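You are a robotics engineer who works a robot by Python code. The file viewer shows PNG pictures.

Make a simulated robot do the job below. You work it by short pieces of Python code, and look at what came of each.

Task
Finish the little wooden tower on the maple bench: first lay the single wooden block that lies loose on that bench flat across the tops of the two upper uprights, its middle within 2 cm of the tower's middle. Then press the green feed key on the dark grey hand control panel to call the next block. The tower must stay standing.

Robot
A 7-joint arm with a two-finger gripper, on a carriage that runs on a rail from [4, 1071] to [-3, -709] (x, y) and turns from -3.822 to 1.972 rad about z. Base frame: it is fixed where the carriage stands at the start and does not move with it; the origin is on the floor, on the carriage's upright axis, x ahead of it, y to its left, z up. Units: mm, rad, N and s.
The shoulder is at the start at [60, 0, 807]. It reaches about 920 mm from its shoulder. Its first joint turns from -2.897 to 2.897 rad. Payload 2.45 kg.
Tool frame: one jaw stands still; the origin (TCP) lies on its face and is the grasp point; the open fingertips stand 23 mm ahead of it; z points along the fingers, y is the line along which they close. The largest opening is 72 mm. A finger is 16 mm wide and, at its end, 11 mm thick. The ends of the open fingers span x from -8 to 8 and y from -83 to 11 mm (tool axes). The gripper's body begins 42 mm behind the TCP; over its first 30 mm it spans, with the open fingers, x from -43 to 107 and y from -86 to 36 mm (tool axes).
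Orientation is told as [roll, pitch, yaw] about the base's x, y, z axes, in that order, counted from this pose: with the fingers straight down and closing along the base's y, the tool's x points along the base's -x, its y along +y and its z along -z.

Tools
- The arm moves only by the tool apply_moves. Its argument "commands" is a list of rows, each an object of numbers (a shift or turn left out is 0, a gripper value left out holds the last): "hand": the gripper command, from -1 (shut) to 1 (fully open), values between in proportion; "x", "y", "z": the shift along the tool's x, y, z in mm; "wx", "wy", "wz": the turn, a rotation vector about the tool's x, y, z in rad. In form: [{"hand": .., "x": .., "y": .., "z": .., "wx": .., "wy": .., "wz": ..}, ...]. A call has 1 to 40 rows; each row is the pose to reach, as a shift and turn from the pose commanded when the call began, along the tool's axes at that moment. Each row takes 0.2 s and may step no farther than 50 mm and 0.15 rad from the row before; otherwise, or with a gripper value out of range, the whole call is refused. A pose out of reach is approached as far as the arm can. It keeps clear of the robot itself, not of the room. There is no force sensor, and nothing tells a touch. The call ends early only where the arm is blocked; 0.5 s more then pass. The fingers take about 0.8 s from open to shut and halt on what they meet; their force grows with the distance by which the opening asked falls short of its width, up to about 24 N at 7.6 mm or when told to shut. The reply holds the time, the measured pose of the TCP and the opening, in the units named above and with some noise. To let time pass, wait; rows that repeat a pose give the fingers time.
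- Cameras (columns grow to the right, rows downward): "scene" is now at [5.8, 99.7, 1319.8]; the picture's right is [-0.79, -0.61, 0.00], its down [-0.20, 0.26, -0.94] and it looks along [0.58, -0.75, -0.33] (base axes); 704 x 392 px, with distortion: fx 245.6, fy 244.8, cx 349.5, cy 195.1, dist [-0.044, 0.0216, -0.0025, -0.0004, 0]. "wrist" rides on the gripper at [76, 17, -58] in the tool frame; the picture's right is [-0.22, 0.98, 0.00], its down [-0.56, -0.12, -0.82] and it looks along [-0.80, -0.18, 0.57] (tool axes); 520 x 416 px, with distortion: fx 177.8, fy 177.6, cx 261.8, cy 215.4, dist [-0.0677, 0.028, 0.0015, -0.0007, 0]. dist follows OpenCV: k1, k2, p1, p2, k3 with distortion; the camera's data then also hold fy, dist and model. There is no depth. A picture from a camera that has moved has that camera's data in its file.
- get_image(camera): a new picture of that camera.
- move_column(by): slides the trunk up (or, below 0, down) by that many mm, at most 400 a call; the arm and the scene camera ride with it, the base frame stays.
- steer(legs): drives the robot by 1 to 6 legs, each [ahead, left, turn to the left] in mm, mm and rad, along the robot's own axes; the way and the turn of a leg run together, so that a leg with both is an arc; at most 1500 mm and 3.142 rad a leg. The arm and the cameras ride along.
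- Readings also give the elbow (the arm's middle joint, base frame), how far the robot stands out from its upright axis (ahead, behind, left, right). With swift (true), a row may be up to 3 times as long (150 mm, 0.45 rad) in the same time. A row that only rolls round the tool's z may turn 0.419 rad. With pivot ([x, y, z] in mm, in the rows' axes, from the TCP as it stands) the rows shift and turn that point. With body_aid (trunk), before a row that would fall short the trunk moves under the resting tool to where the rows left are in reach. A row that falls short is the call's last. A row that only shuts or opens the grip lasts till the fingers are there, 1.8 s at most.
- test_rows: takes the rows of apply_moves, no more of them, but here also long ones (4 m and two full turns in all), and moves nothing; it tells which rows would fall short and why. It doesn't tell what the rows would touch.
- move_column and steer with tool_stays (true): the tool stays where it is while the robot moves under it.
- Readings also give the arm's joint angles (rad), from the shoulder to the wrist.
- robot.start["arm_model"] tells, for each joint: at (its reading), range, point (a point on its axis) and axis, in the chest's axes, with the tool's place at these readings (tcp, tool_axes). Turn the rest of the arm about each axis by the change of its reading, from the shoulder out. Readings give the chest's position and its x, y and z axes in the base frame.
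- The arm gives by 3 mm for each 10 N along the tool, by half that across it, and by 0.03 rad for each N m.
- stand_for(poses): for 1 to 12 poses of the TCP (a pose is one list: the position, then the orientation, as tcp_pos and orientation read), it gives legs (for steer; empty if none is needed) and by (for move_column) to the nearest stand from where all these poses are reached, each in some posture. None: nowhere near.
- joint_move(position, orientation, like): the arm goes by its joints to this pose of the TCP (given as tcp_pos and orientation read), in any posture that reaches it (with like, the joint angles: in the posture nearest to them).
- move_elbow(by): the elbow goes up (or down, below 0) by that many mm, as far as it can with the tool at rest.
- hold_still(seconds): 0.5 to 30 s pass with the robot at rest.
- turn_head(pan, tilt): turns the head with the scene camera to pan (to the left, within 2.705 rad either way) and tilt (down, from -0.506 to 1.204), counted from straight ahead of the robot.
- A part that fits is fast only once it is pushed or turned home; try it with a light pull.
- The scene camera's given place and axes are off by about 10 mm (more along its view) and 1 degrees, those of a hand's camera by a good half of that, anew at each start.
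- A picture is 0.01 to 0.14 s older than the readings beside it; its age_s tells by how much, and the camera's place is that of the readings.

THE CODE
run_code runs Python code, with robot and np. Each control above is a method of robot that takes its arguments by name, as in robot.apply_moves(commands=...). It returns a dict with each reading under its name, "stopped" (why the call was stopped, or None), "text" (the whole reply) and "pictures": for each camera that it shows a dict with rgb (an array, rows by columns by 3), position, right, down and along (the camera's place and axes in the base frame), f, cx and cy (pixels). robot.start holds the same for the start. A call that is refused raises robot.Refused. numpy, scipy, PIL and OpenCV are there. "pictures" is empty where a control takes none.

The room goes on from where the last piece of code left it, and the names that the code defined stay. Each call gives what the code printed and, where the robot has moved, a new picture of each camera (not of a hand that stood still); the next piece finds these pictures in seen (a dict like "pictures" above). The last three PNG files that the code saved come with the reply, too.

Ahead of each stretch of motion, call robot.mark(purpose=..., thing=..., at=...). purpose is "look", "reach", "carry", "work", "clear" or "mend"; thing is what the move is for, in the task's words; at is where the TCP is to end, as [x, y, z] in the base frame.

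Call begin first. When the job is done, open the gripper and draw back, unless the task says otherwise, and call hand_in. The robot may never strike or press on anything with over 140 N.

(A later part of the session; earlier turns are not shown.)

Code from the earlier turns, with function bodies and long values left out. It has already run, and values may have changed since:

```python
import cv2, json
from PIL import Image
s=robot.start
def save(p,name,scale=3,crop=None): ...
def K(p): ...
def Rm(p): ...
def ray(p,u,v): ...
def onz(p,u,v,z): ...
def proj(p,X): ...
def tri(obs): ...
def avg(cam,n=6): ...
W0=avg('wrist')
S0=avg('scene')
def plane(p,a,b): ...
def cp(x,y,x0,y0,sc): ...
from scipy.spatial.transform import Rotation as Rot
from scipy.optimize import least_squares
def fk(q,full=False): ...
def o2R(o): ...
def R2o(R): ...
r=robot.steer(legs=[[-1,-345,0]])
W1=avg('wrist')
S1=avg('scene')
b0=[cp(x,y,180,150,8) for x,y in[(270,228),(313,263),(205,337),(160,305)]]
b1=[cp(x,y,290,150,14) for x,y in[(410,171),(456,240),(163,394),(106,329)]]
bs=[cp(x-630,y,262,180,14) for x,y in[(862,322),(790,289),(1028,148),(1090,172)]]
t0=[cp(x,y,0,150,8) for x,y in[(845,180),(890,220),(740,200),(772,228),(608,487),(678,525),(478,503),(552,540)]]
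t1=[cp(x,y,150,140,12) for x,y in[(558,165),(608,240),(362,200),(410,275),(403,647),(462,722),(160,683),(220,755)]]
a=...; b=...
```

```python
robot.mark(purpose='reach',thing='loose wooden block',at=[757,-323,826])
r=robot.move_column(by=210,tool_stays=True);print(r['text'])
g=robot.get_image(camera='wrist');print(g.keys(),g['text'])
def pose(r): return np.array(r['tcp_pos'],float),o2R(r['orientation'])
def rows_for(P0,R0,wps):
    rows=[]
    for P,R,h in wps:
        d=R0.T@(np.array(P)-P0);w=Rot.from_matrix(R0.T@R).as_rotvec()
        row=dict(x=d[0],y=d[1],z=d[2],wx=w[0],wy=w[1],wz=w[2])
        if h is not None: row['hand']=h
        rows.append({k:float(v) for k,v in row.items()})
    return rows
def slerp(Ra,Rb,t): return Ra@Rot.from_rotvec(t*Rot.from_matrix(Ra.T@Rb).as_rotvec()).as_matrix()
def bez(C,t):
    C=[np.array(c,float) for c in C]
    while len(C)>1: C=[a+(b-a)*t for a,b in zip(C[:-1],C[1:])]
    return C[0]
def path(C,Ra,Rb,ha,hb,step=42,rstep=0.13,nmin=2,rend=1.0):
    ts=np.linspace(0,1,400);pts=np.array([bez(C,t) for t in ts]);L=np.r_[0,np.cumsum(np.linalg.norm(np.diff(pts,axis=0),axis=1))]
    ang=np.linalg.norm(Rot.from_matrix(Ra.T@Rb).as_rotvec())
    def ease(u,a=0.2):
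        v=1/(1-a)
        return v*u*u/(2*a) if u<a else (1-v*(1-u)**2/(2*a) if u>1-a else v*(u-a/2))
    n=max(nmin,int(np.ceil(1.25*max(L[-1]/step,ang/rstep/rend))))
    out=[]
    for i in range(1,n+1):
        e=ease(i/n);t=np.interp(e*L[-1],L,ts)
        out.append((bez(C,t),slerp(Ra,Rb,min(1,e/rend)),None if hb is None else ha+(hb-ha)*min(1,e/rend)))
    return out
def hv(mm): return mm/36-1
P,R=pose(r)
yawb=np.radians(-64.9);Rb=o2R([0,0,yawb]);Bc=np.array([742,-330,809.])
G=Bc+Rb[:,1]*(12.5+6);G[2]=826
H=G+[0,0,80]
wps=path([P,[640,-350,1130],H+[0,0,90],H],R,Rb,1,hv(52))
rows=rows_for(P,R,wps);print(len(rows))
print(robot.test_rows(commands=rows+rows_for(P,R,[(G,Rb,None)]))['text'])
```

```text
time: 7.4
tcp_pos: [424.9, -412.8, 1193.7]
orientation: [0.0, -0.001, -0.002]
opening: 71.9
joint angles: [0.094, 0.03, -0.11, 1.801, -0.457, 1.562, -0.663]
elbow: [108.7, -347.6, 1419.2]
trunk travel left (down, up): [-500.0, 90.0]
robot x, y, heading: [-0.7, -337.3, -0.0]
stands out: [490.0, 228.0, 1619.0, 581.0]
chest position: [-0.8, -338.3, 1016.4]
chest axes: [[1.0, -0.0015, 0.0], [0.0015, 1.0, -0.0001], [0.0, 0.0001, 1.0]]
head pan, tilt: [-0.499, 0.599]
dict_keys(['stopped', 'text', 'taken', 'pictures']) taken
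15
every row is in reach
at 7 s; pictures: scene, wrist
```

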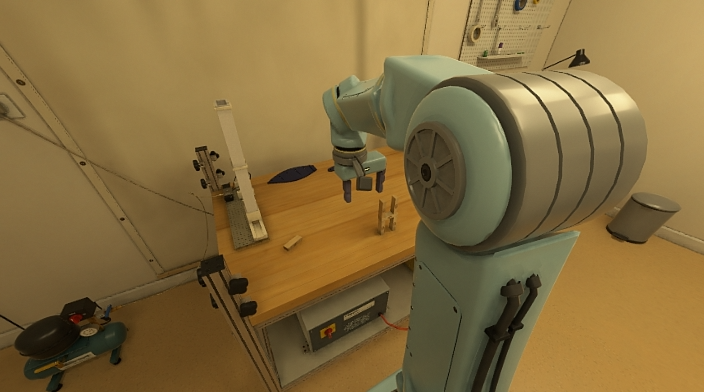

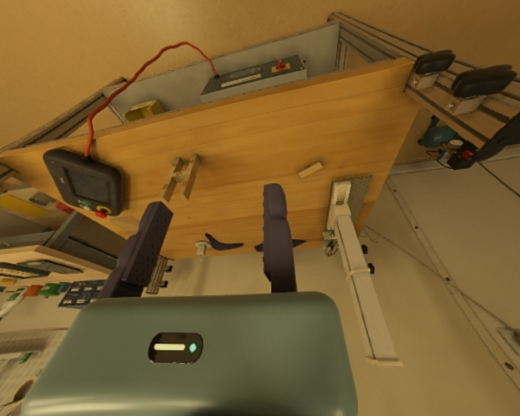

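```python
W2=avg('wrist');S2=avg('scene');R2=r
print('chute',tri([(W0,*cp(455,378,180,150,8)),(W1,998/3,549/3)]),onz(W1,998/3,545/3,801))
r=robot.apply_moves(commands=rows);print(r['text'])
Pc,Rc=H.copy(),Rb.copy()
W3=avg('wrist');S3=avg('scene');R3=r
print(W3['position'])
save(W3,'a.png',3);save(S3,'b.png',5,(220,130,460,290))
```

```text
chute (array([ 812.7, -254.1,  823.5]), [array([0. , 0.2]), array([-0. , -0.2])]) [ 831.5 -247.1  801. ]
time: 10.8
tcp_pos: [757.0, -321.5, 907.3]
orientation: [-0.005, 0.002, -1.129]
opening: 52.6
joint angles: [-0.105, 1.126, -0.229, 0.794, -0.209, 1.475, 0.634]
elbow: [441.8, -308.4, 1155.1]
joints allow a turn about the tool's z of: [2.793, -3.84]
trunk travel left (down, up): [-500.0, 90.0]
robot x, y, heading: [-0.7, -337.3, -0.0]
stands out: [820.0, 228.0, 1619.0, 581.0]
chest position: [-0.9, -338.3, 1016.4]
chest axes: [[1.0, -0.0015, 0.0], [0.0015, 1.0, 0.0], [0.0, 0.0, 1.0]]
head pan, tilt: [-0.499, 0.599]
[ 742.  -245.8  965.9]
at 11 s; pictures: scene, wrist, a.png, b.png
```

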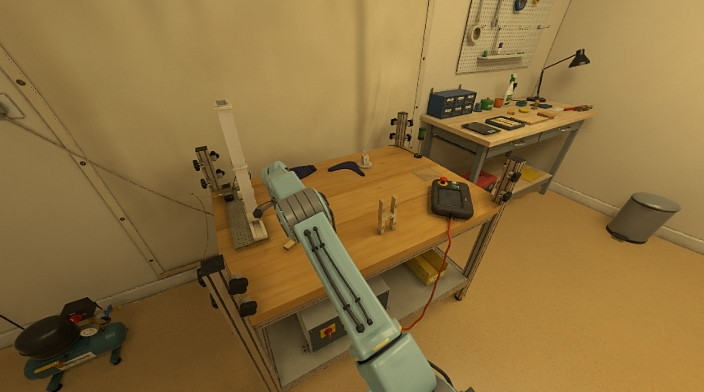

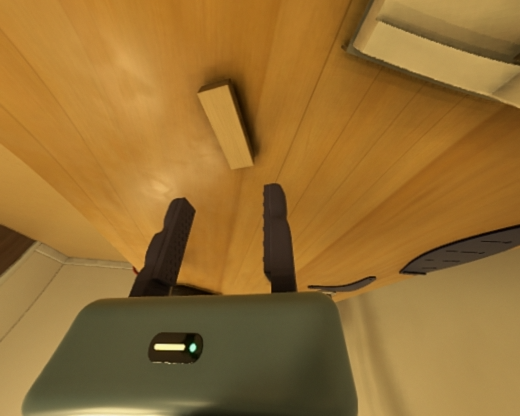

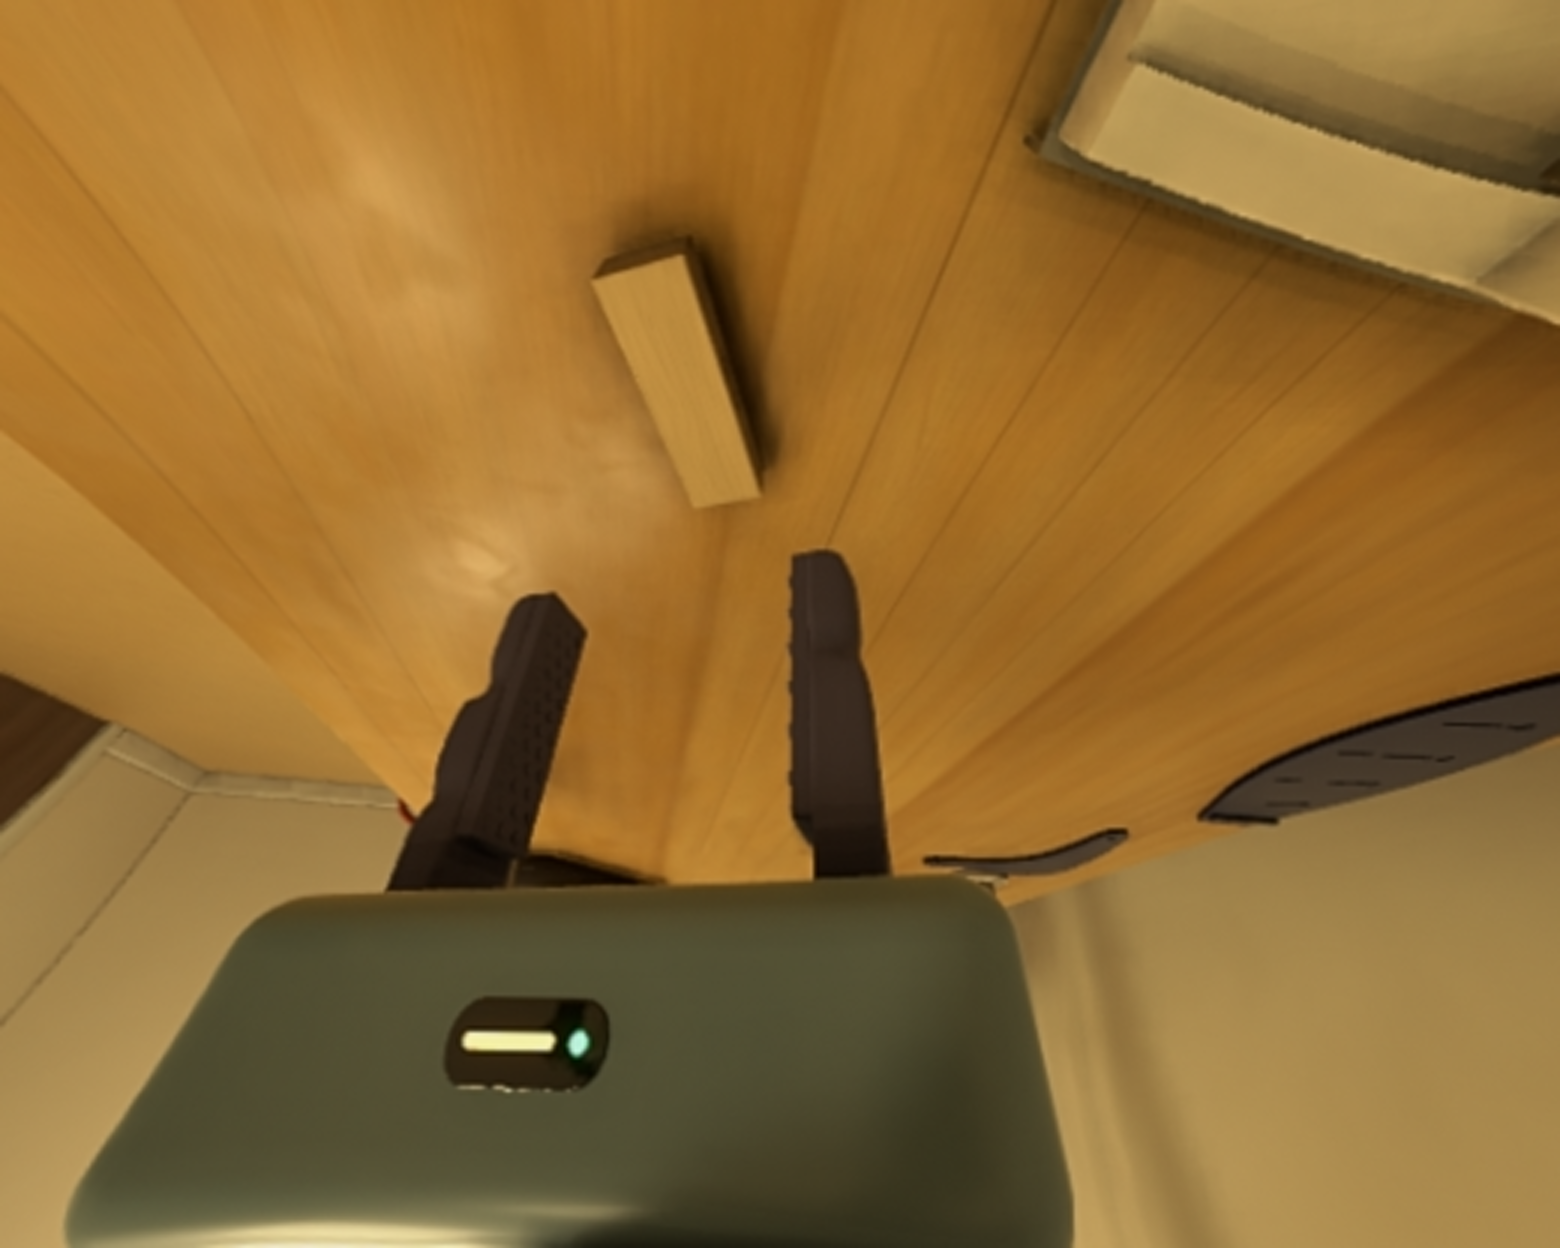

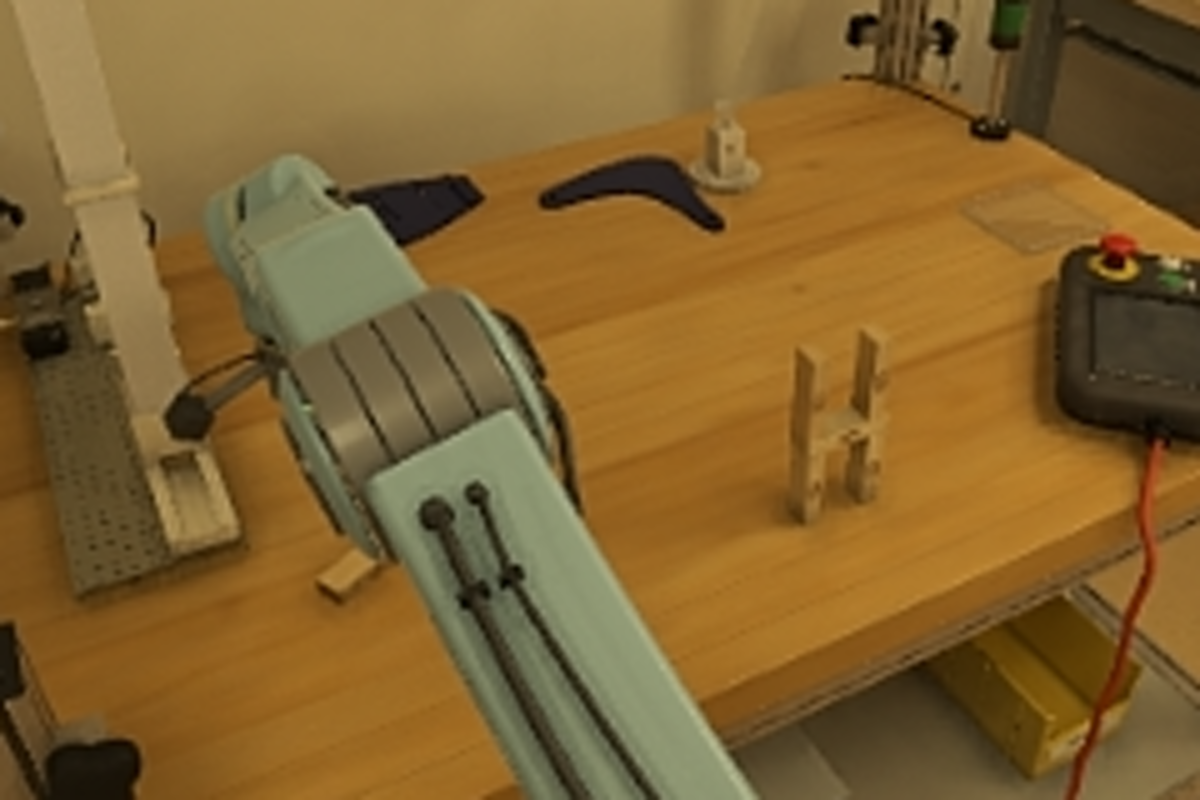

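```python
save(W3,'a.png',10,(185,70,275,180))
save(W3,'b.png',8,(130,170,310,300))
save(S3,'c.png',14,(365,185,410,245))
P3,Rr3=pose(R3)
print((Rr3.T@(W3['position']-P3)),Rr3.T@Rm(W3))
for X in ([8,0,23],[-8,0,23],[8,11,23],[8,-52.6,23],[-8,-52.6,23],[8,-63.6,23]):
    u=proj(W3,P3+Rr3@np.array(X))[0];print(X,u,(u-[130,170]+.5)*8-.5)
```

```text
[ 75.   18.5 -58.5] [[-0.2 -0.6 -0.8]
 [ 1.  -0.1 -0.2]
 [-0.  -0.8  0.6]]
[8, 0, 23] [255.5 169.3] [1007.3   -2. ]
[-8, 0, 23] [261.5 187.9] [1055.3  146.4]
[8, 11, 23] [274.  166.1] [1155.7  -28. ]
[8, -52.6, 23] [176.5 184. ] [375.4 115.1]
[-8, -52.6, 23] [189.6 199.5] [480.7 239.4]
[8, -63.6, 23] [162.  186.8] [259.4 137.5]
at 11 s; pictures: a.png, b.png, c.png
```

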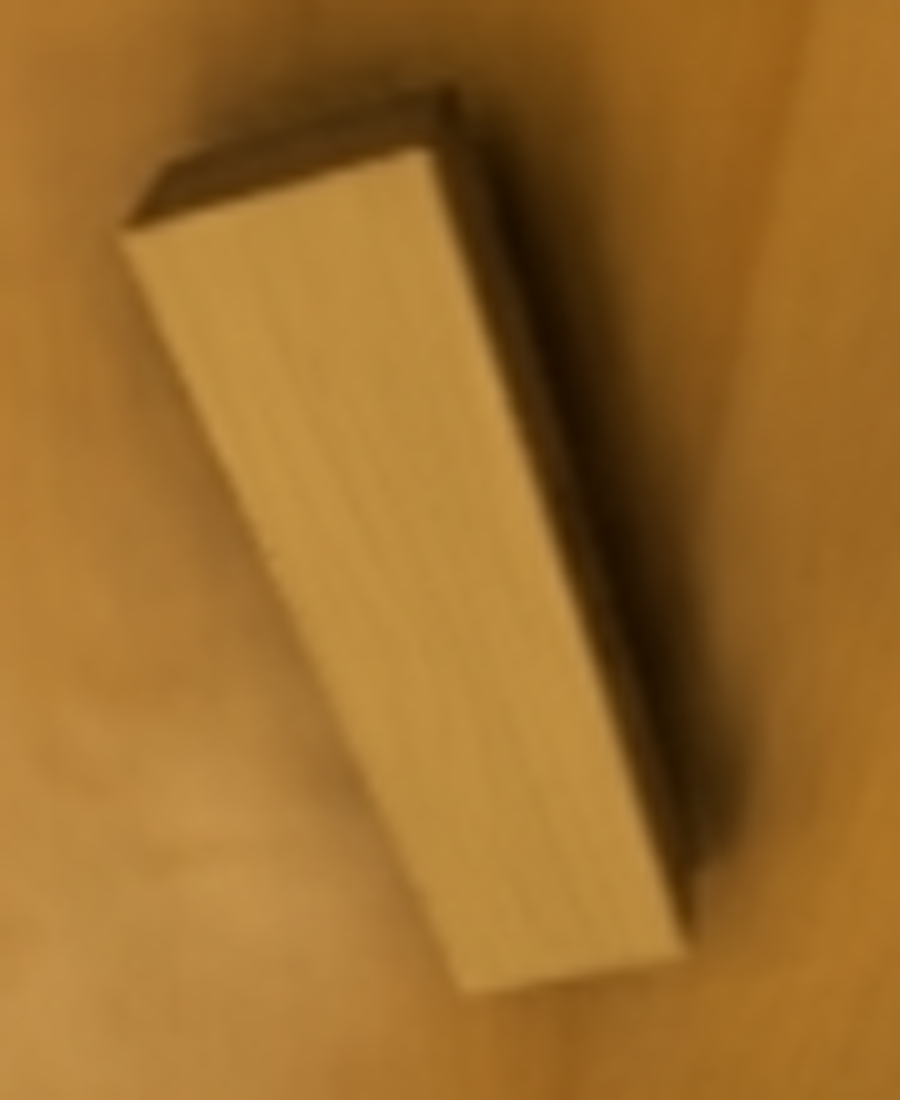

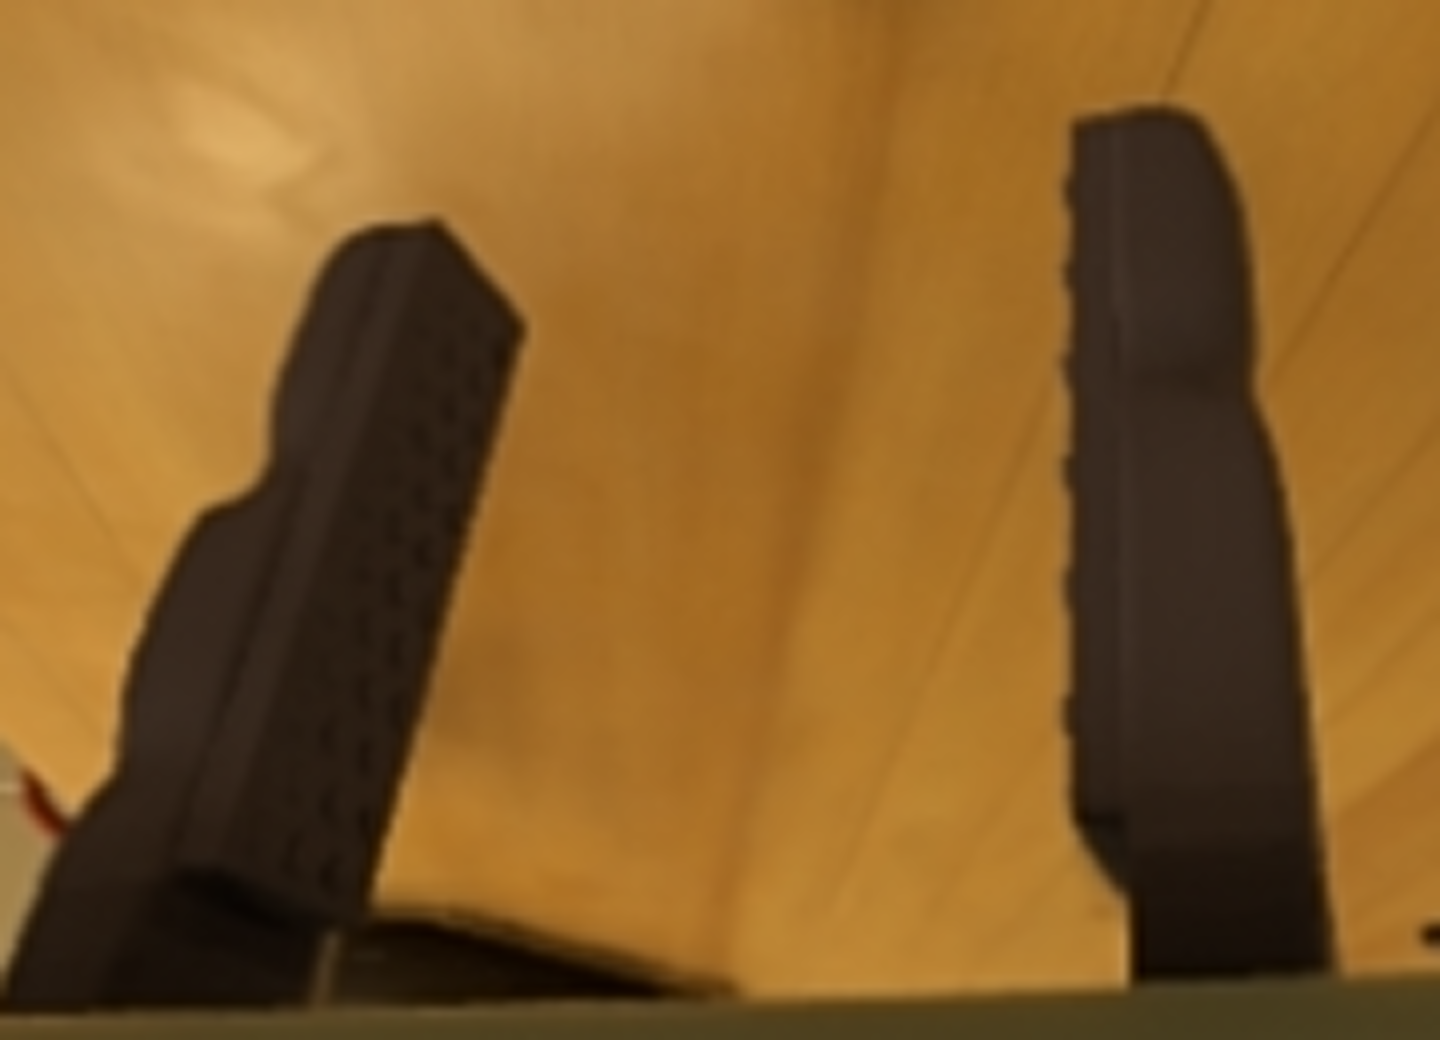

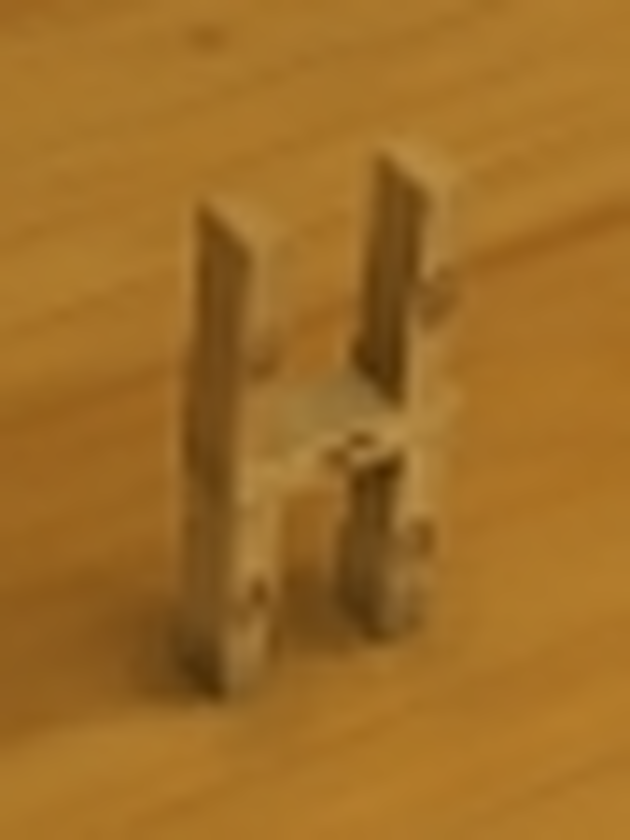

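```python
def crop(p,box,sc):
    x0,y0,x1,y1=box;return cv2.resize(p['rgb'][y0:y1,x0:x1],None,fx=sc,fy=sc,interpolation=cv2.INTER_CUBIC)
def grid(ims,name,cols):
    h=max(i.shape[0] for i in ims);w=max(i.shape[1] for i in ims);rowsn=(len(ims)+cols-1)//cols
    out=np.zeros((h*rowsn,w*cols,3),np.uint8)
    for k,i in enumerate(ims): out[k//cols*h:k//cols*h+i.shape[0],k%cols*w:k%cols*w+i.shape[1]]=i
    Image.fromarray(out).save(name)
grid([crop(W0,(140,190,260,265),10),crop(W1,(190,220,310,265),10)],'a.png',1)
grid([crop(W3,(300,250,450,300),9),crop(S1,(250,110,400,160),9),crop(S2,(250,145,400,195),9)],'b.png',1)
grid([crop(S2,(272,225,312,260),14),crop(W1,(318,165,358,200),14),crop(W0,(225,180,265,215),14),crop(S2,(240,215,280,250),14)],'c.png',2)
```

```text
at 11 s; pictures: a.png, b.png, c.png
```

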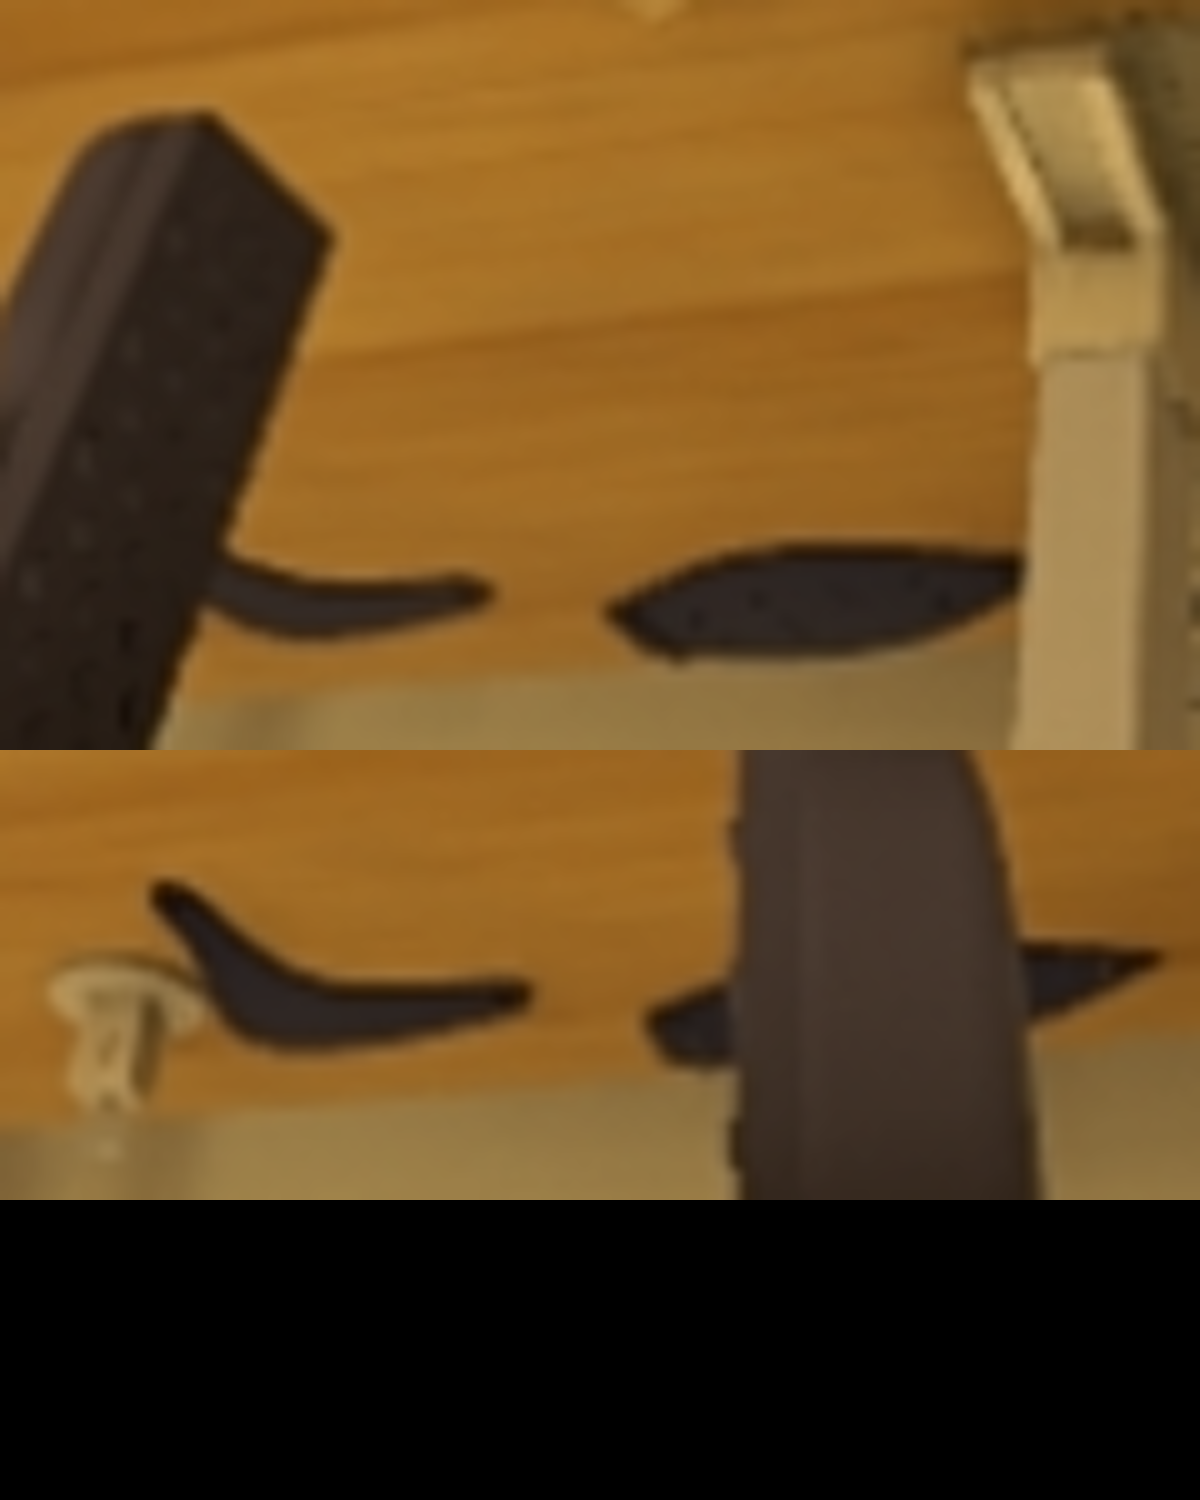

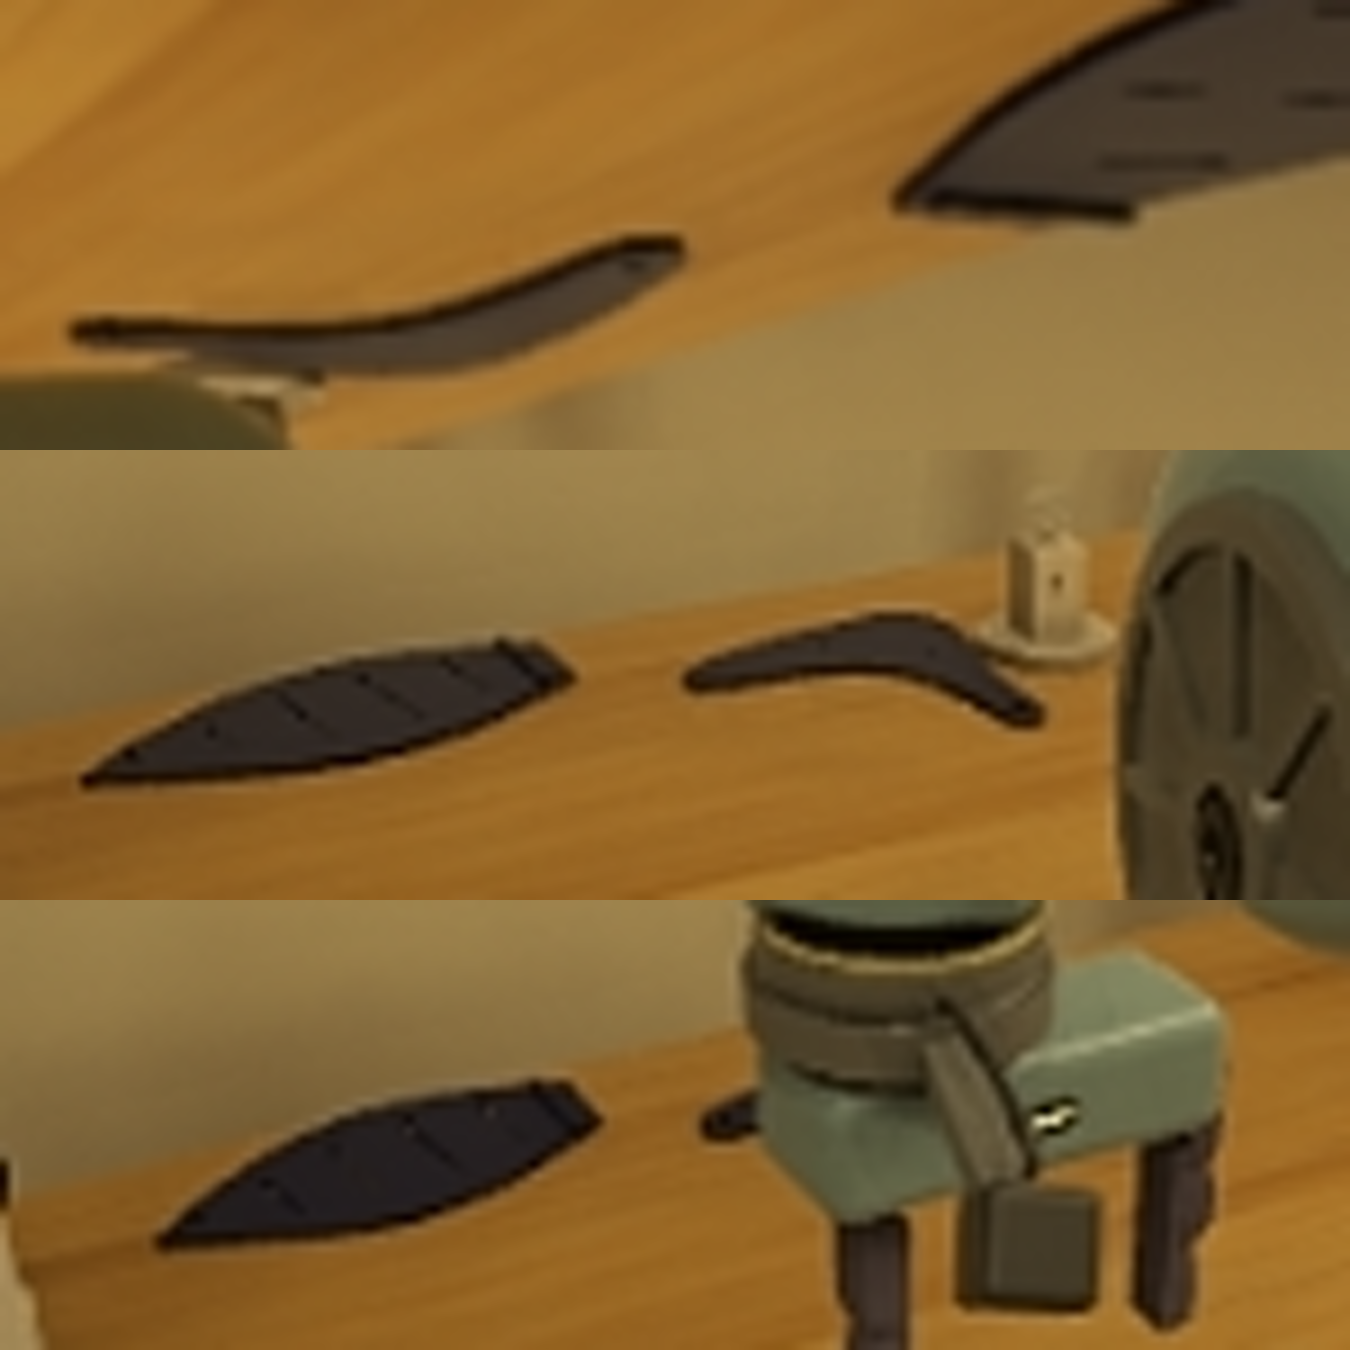

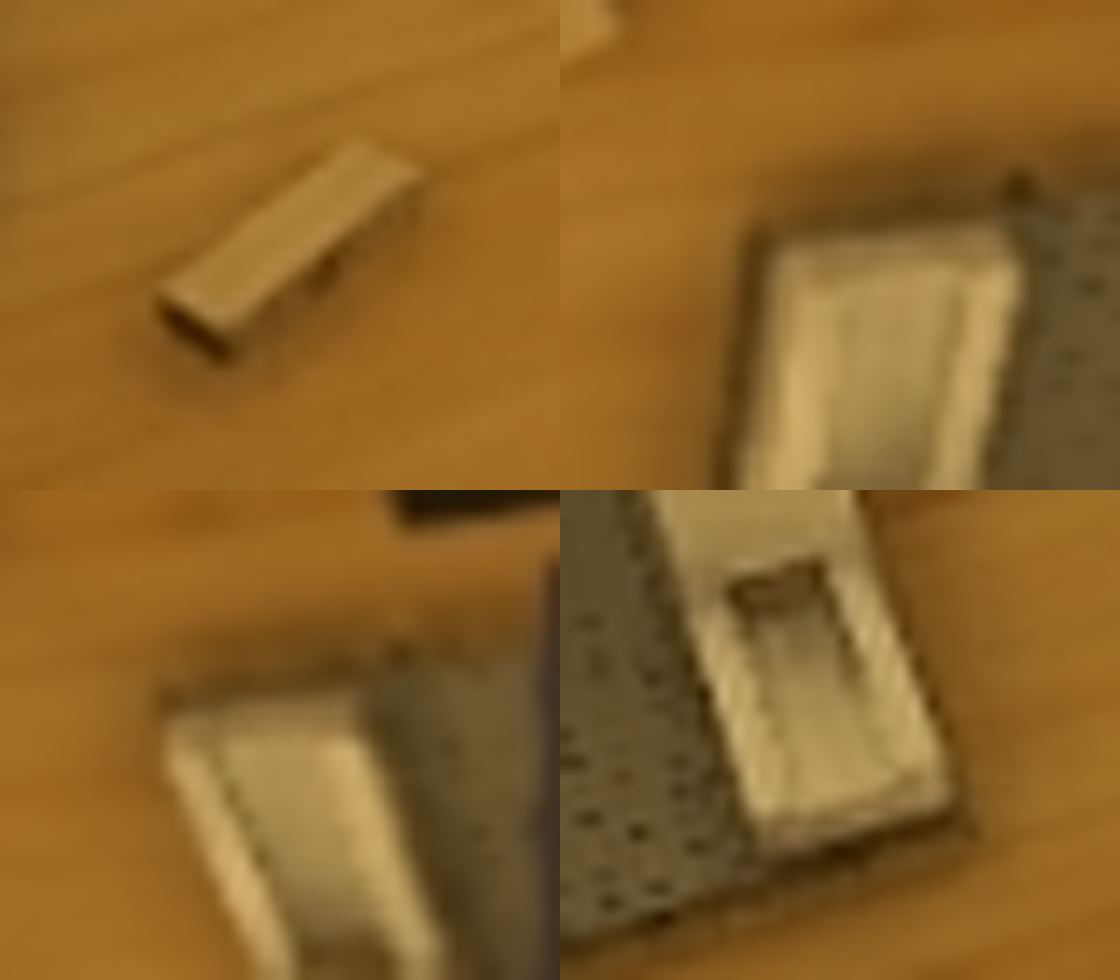

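```python
np.set_printoptions(precision=2,suppress=True)
Rn=Rot.from_matrix([o2R(s['orientation']).T@Rm(W0),o2R(R2['orientation']).T@Rm(W2),o2R(R3['orientation']).T@Rm(W3)]).mean().as_matrix()
tn=np.array([76,17,-58.])
print(Rn.round(4).tolist(),[ (o2R(r_['orientation']).T@(w_['position']-np.array(r_['tcp_pos']))).round(1) for r_,w_ in((s,W0),(R2,W2),(R3,W3))])
V={'W0':W0,'W1':W1,'W3':W3,'S0':S0,'S1':S1,'S2':S2}
OBS=[]
def ob(v,n,uv,sg=0.4): OBS.append((v,n,np.array(uv,float),sg))
b3=[cp(x,y,185,70,10) for x,y in[(119,233),(432,146),(689,957),(466,996)]]
b2=[cp(x,y,272,225,14) for x,y in[(222,328),(157,290),(358,138),(422,176)]]
for i in range(4):
    ob('W0','bt%d'%i,b0[i],.5);ob('W1','bt%d'%i,b1[i]);ob('W3','bt%d'%i,b3[i],.3);ob('S1','bt%d'%i,bs[i]);ob('S2','bt%d'%i,b2[i])
ob('W3','bb0',cp(165,160,185,70,10),.5);ob('W3','bb1',cp(452,88,185,70,10),.5)
ob('W1','bb0',cp(400,133,290,150,14),.7);ob('W1','bb3',cp(100,292,290,150,14),.7);ob('S1','bb0',cp(865-630,377,262,180,14),.6);ob('S2','bb0',cp(230,366,272,225,14),.6)
names=['tA0','tA1','tB0','tB1','tA2','tA3','tB2','tB3']
for n,a,b in zip(names,t0,t1):
    sg=1.0 if n in('tA1','tB1') else .5
    ob('W0',n,a,sg);ob('W1',n,b,sg)
for n,xy in dict(tA0=(222,700),tA2=(250,240),tA3=(200,198),tB2=(426,188),tB3=(377,146),tB0=(385,642)).items(): ob('S2',n,cp(*xy,365,185,14),.5)
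ob('W0','leafc',cp(604,612,140,190,10),.5);ob('W1','leafc',cp(643,1018-750,190,220,10),.5);ob('W3','leafc',cp(891,203,300,250,9),.5);ob('S1','leafc',cp(577,679-450,250,110,9),.5);ob('S2','leafc',cp(604,1122-900,250,145,9),.5)
ob('W1','leaft',cp(1168,957-750,190,220,10),.6);ob('S1','leaft',cp(77,782-450,250,110,9),.6);ob('S2','leaft',cp(153,1245-900,250,145,9),.6)
ob('W0','boom1',cp(492,592,140,190,10),.7);ob('W1','boom1',cp(533,992-750,190,220,10),.7);ob('W3','boom1',cp(680,246,300,250,9),1);ob('S1','boom1',cp(684,683-450,250,110,9),.7);ob('S2','boom1',cp(702,1128-900,250,145,9),.7)
ob('W0','estop',cp(248,598,0,150,8),.5);ob('W1','estop',cp(658,748,35,140,10),.5);ob('S0','estop',cp(360,343,320,130,6),.5);ob('S2','estop',cp(1118,245,220,130,5),.5)
ob('W0','key',cp(92,512,0,150,8),.6);ob('W1','key',cp(503,630,35,140,10),.5);ob('S0','key',cp(418,366,320,130,6),.6);ob('S2','key',cp(1175,279,220,130,5),.6)
# tool-frame features: (x sign, y, z key)
TOBS=[((1,0,'tip'),cp(1074,124,130,170,8)),((1,-52.6,'tip'),cp(440,217,130,170,8)),((-1,-52.6,'tip'),cp(526,325,130,170,8)),
      ((1,-71.9,'tip'),cp(213,111,140,190,10)),((-1,-71.9,'tip'),cp(336,237,140,190,10)),
      ((1,0,'rear'),cp(1075,812,130,170,8)),((1,-52.6,'rear'),cp(225,870,130,170,8)),((-1,-52.6,'rear'),cp(362,925,130,170,8))]
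def pj(p,c):
    x,y=c[0]/c[2],c[1]/c[2];k1,k2,p1,p2,k3=p['dist'];r2=x*x+y*y;f=1+k1*r2+k2*r2*r2
    return np.array([p['f']*(x*f+2*p1*x*y+p2*(r2+2*x*x))+p['cx'],p['fy']*(y*f+p1*(r2+2*y*y)+2*p2*x*y)+p['cy']])
def rv(v): return Rot.from_rotvec(v).as_matrix()
def Rz(a): return rv([0,0,a])
PAR={}
def par(n,v,sg=None): PAR[n]=(np.atleast_1d(np.array(v,float)),None if sg is None else np.broadcast_to(np.array(sg,float),np.atleast_1d(v).shape))
par('Wt',[0,0,0],[4,4,6]);par('Wr',[0,0,0],.008);par('St',[0,0,0],[7,7,10]);par('Sr',[0,0,0],.015)
par('zb',801);par('dim',[75,25,15],[3,2,2]);par('blk',[742,-330,-1.133]);par('tw',[625,-683,-1.57]);par('sep',[58,58],5);par('up',[0,0,0,0],1.5)
par('tip',23,.5);par('rear',-20,10);par('hw',8,.5);par('pad',0,.4)
for n,v in dict(leafc=[1150,-620,803],leaft=[1130,-350,803],boom1=[1150,-700,803],estop=[727,-1100,880],key=[680,-1130,855]).items(): par(n,v)
def point(n,x):
    L,Wd,T=x['dim'];zb=x['zb'][0]
    if n[:2] in('bt','bb'):
        sx,sy=[(-1,-1),(-1,1),(1,1),(1,-1)][int(n[2])]
        return np.r_[x['blk'][:2],zb]+Rz(x['blk'][2])@[sx*L/2,sy*Wd/2,T if n[1]=='t' else 0]
    if n[0]=='t' and n[1] in 'AB':
        k=int(n[2]);top=k in(2,3,6,7);sg=-1 if n[1]=='A' else 1
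        u=sg*x['sep'][int(top)]/2+(-T/2 if k<4 else T/2);w=(-1 if k%2==0 else 1)*Wd/2
        if top: w+=x['up'][0 if n[1]=='A' else 1];u+=x['up'][2]
        return np.r_[x['tw'][:2],zb]+Rz(x['tw'][2])@[u,w,2*L+T if top else 0]
    return x[n]
def campose(v,x):
    p=V[v];c=v[0];R=Rm(p);d=x['v'+v]
    return p['position']+R@x[c+'t']+d[:3],rv(d[3:])@R@rv(x[c+'r'])
def camtool(x): return tn+Rn@x['Wt'],Rn@rv(x['Wr'])
EXTRA=[]
def solve(verbose=True):
    for v in V:
        if 'v'+v not in PAR: par('v'+v,np.zeros(6),[1,1,1,.002,.002,.002])
    keys=list(PAR);idx=np.cumsum([0]+[len(PAR[k][0]) for k in keys])
    un=lambda z:{k:z[idx[i]:idx[i+1]] for i,k in enumerate(keys)}
    def res(z,det=False):
        x=un(z);out=[];cams={v:campose(v,x) for v in V};D=[]
        for v,n,uv,sg in OBS:
            o,R=cams[v];e=pj(V[v],R.T@(point(n,x)-o))-uv;out.append(e/sg);D.append((v,n,e))
        o,R=camtool(x)
        for (sx,y,zk),uv in TOBS:
            X=np.array([sx*x['hw'][0],y+(x['pad'][0] if y==0 else -x['pad'][0]),x[zk][0]]);e=pj(W0,R.T@(X-o))-uv;out.append(e/(.4 if zk=='tip' else 1.));D.append(('tool',(sx,y,zk),e))
        for f in EXTRA: out.append(np.atleast_1d(f(x)))
        for k in keys:
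            if PAR[k][1] is not None: out.append((x[k]-PAR[k][0])/PAR[k][1])
        return D if det else np.concatenate(out)
    z0=np.concatenate([PAR[k][0] for k in keys])
    so=least_squares(res,z0,x_scale='jac',loss='soft_l1',f_scale=2)
    sd=un(np.sqrt(np.diag(np.linalg.pinv(so.jac.T@so.jac))));x=un(so.x)
    if verbose:
        print('cost',2*so.cost,len(so.fun)-len(z0))
        for k in keys: print(k,np.round(x[k],4 if k[-1]=='r' or k in('blk','tw') else 2).tolist(),np.round(sd[k],3).tolist())
        print([(v,n,e.round(1).tolist()) for v,n,e in res(so.x,True) if np.abs(e).max()>0.8])
    return x
EXTRA.append(lambda x:np.array([x[k][2]-x['zb'][0]-2 for k in('leafc','leaft','boom1')])/2)
X=solve();print(camtool(X)[0])
```

```text
[[-0.2172, -0.5597, -0.7997], [0.9761, -0.1251, -0.1776], [-0.0006, -0.8192, 0.5736]] [array([ 76. ,  17.8, -56.2]), array([ 74.4,  16.6, -59.3]), array([ 75. ,  18.5, -58.5])]
cost 54.65233250140928 135
Wt [-2.54, -6.18, -5.22] [0.429, 0.582, 1.57]
Wr [0.0078, 0.0065, -0.0099] [0.003, 0.003, 0.003]
St [-1.15, 10.64, 9.55] [3.523, 3.197, 3.567]
Sr [0.0009, -0.0078, 0.0034] [0.003, 0.004, 0.004]
zb [802.13] [2.001]
dim [73.82, 24.22, 13.87] [0.522, 0.288, 0.691]
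blk [728.9221, -327.063, -1.1215] [1.022, 1.49, 0.005]
tw [618.7131, -685.7335, -1.6067] [1.729, 2.399, 0.02]
sep [54.73, 56.27] [1.552, 1.245]
up [0.17, 0.57, -2.8, -0.0] [1.033, 1.026, 1.215, 1.5]
tip [22.94] [0.499]
rear [-30.9364] [0.873]
hw [7.51] [0.187]
pad [0.88] [0.385]
leafc [1242.53, -635.84, 804.42] [5.358, 3.88, 2.717]
leaft [1231.99, -339.95, 804.31] [6.936, 3.361, 2.826]
boom1 [1205.26, -688.93, 804.26] [5.934, 4.399, 2.751]
estop [726.21, -1099.94, 875.29] [4.655, 8.095, 3.885]
key [678.94, -1133.74, 850.41] [4.585, 9.08, 4.339]
vW0 [0.36, -0.61, 0.55, -0.0, -0.0, -0.0] [0.931, 0.957, 0.965, 0.002, 0.002, 0.002]
vW1 [-0.41, 0.43, 0.42, 0.0, 0.0, -0.0] [0.933, 0.893, 0.918, 0.002, 0.002, 0.002]
vW3 [0.09, 0.13, -0.83, 0.0, -0.0, 0.0] [0.949, 0.887, 1.006, 0.002, 0.002, 0.002]
vS0 [0.02, -0.03, 0.12, -0.0, -0.0, 0.0] [0.983, 0.993, 0.984, 0.002, 0.002, 0.002]
vS1 [0.04, 0.17, -0.0, 0.0, 0.0, 0.0] [0.976, 0.941, 0.959, 0.002, 0.002, 0.002]
vS2 [-0.11, -0.1, -0.3, 0.0, 0.0, -0.0] [0.968, 0.939, 0.971, 0.002, 0.002, 0.002]
[('W0', 'tB1', [2.1, 1.4]), ('tool', (1, 0, 'rear'), [-0.1, 0.8]), ('tool', (-1, -52.6, 'rear'), [0.9, 0.1])]
[ 84.18  16.22 -55.92]
at 11 s; pictures: none, as the robot has not moved
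```

```python
def toolpose(v,x):
    o,R=campose(v,x);t,Rt=camtool(x);Rtool=R@Rt.T;return o-Rtool@t,Rtool
Pt,Rt=toolpose('W3',X);print(Pt,R2o(Rt).round(4).tolist(),Pc,R2o(Rc).tolist())
err=(Pt+np.array(R3['tcp_pos']))/2-Pc;print(err)
Rg=o2R([0,0,X['blk'][2]])
G=np.r_[X['blk'][:2],828.5]+Rg[:,1]*(12.1+2.5)-err
wps=path([Pc,G+[0,0,50],G+[0,0,30],G],Rc,Rg,hv(52),hv(42),step=25)
print(G,len(wps))
robot.mark(purpose='reach',thing='loose wooden block',at=G.round().tolist())
r=robot.apply_moves(commands=rows_for(Pc,Rc,wps));print(r['text'])
Pc,Rc=G.copy(),Rg.copy()
W4=avg('wrist');R4=r
save(W4,'a.png',7,(160,100,320,260))
```

```text
[ 759.06 -321.64  907.02] [-0.0027, 0.0014, -1.1287] [ 758.75 -322.15  906.  ] [0.0, 0.0, -1.13271868454432]
[-0.72  0.58  1.16]
[ 742.79 -321.31  827.34] 5
time: 12.6
tcp_pos: [742.1, -319.9, 827.8]
orientation: [-0.004, 0.002, -1.12]
opening: 41.5
joint angles: [-0.11, 1.168, -0.204, 0.955, -0.12, 1.225, 0.698]
elbow: [447.6, -305.2, 1142.8]
joints allow a turn about the tool's z of: [2.967, -4.014]
trunk travel left (down, up): [-500.0, 90.0]
robot x, y, heading: [-0.7, -337.3, -0.0]
stands out: [803.0, 228.0, 1619.0, 581.0]
chest position: [-0.9, -338.3, 1016.4]
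chest axes: [[1.0, -0.0015, 0.0], [0.0015, 1.0, 0.0], [0.0, 0.0, 1.0]]
head pan, tilt: [-0.499, 0.599]
at 13 s; pictures: scene, wrist, a.png
```

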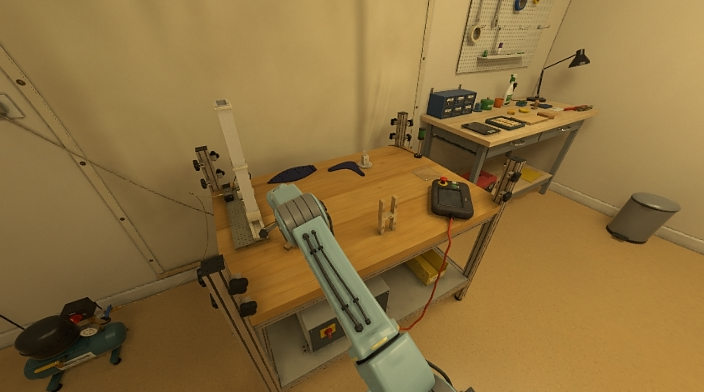

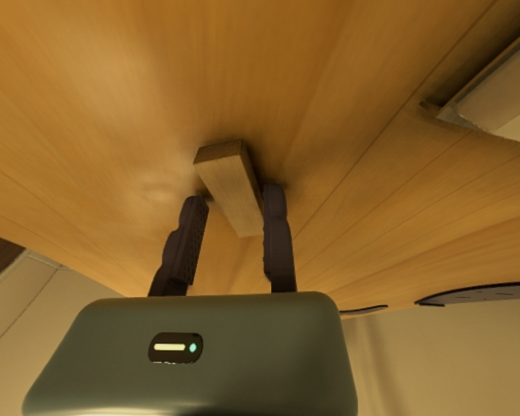

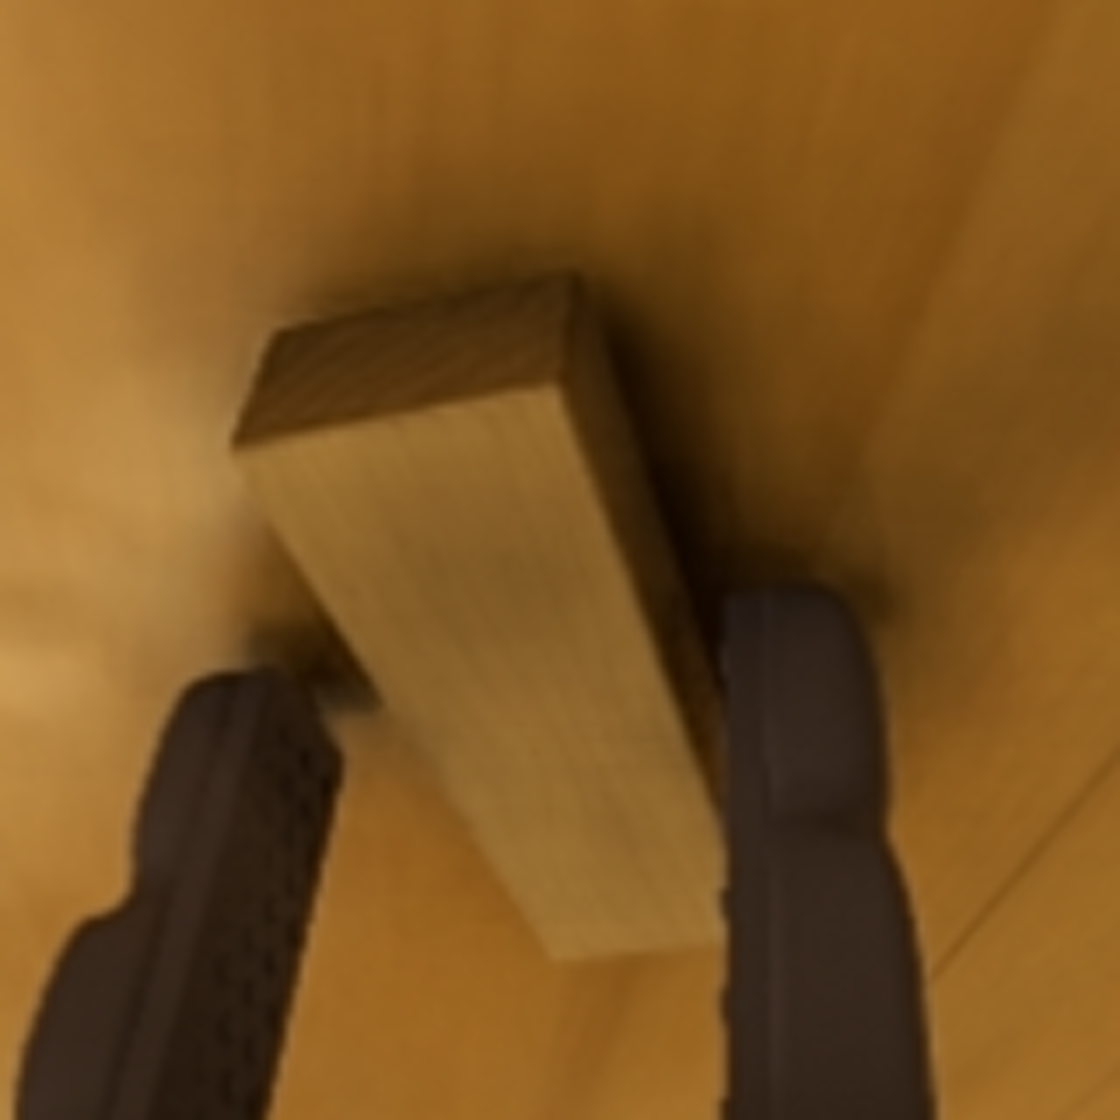

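```python
V['W4']=W4
for n,xy in dict(bt0=(231,449),bt1=(558,382),bt3=(555,963),bb0=(277,331),bb1=(578,271)).items(): ob('W4',n,cp(*xy,160,100,7),.3)
ob('W4','leafc',(414.3,302.7),1.)
X=solve()
Pt,Rt=toolpose('W4',X);print(Pt,R2o(Rt).round(4).tolist())
for n in('bt0','bt1','bt2','bt3','bb0','bb1','bb2','bb3'): print(n,Rt.T@(point(n,X)-Pt))
```

```text
cost 67.47469760551223 147
Wt [-2.59, -5.67, -4.83] [0.405, 0.55, 1.504]
Wr [0.0125, 0.0062, -0.0105] [0.003, 0.003, 0.003]
St [-1.12, 9.91, 9.74] [3.505, 3.15, 3.447]
Sr [-0.0014, -0.0075, 0.0016] [0.003, 0.004, 0.004]
zb [800.37] [1.556]
dim [74.11, 24.07, 14.09] [0.467, 0.246, 0.301]
blk [727.8952, -326.9826, -1.1209] [0.78, 1.387, 0.004]
tw [618.101, -686.372, -1.6044] [1.633, 2.161, 0.02]
sep [54.84, 56.27] [1.541, 1.235]
up [0.37, 0.68, -3.42, 0.0] [1.041, 1.026, 1.227, 1.5]
tip [22.94] [0.499]
rear [-30.8494] [0.849]
hw [7.47] [0.185]
pad [0.79] [0.367]
leafc [1240.24, -634.45, 802.07] [4.895, 3.645, 2.347]
leaft [1228.28, -339.31, 802.46] [6.616, 3.225, 2.522]
boom1 [1202.44, -687.41, 802.19] [5.664, 4.199, 2.421]
estop [725.77, -1100.04, 873.64] [4.552, 7.819, 3.659]
key [678.38, -1133.84, 848.95] [4.484, 8.774, 4.117]
vW0 [0.39, -0.56, 0.63, -0.0, -0.0, -0.0] [0.931, 0.939, 0.973, 0.002, 0.002, 0.002]
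vW1 [-0.32, 0.42, 0.5, 0.0, -0.0, 0.0] [0.917, 0.878, 0.921, 0.002, 0.002, 0.002]
vW3 [-0.69, 0.59, -1.37, 0.0, -0.0, 0.0] [0.773, 0.733, 0.884, 0.002, 0.002, 0.002]
vS0 [0.02, -0.04, 0.16, -0.0, -0.0, -0.0] [0.983, 0.994, 0.986, 0.002, 0.002, 0.002]
vS1 [-0.01, 0.17, -0.06, 0.0, 0.0, 0.0] [0.975, 0.941, 0.959, 0.002, 0.002, 0.002]
vS2 [-0.07, -0.09, -0.27, 0.0, 0.0, -0.0] [0.967, 0.939, 0.968, 0.002, 0.002, 0.002]
vW4 [0.67, -0.49, 0.21, 0.0, 0.0, -0.0] [0.768, 0.754, 0.829, 0.002, 0.002, 0.002]
[('W0', 'tB1', [2.2, 1.4])]
[ 742.93 -320.17  828.14] [-0.0043, 0.003, -1.1206]
bt0 [ 37.43 -28.47  13.91]
bt1 [37.42 -4.4  13.81]
bt2 [-36.69  -4.42  13.59]
bt3 [-36.68 -28.49  13.69]
bb0 [ 37.38 -28.41  28.01]
bb1 [37.38 -4.34 27.9 ]
bb2 [-36.73  -4.36  27.68]
bb3 [-36.72 -28.43  27.78]
at 13 s; pictures: none, as the robot has not moved
```

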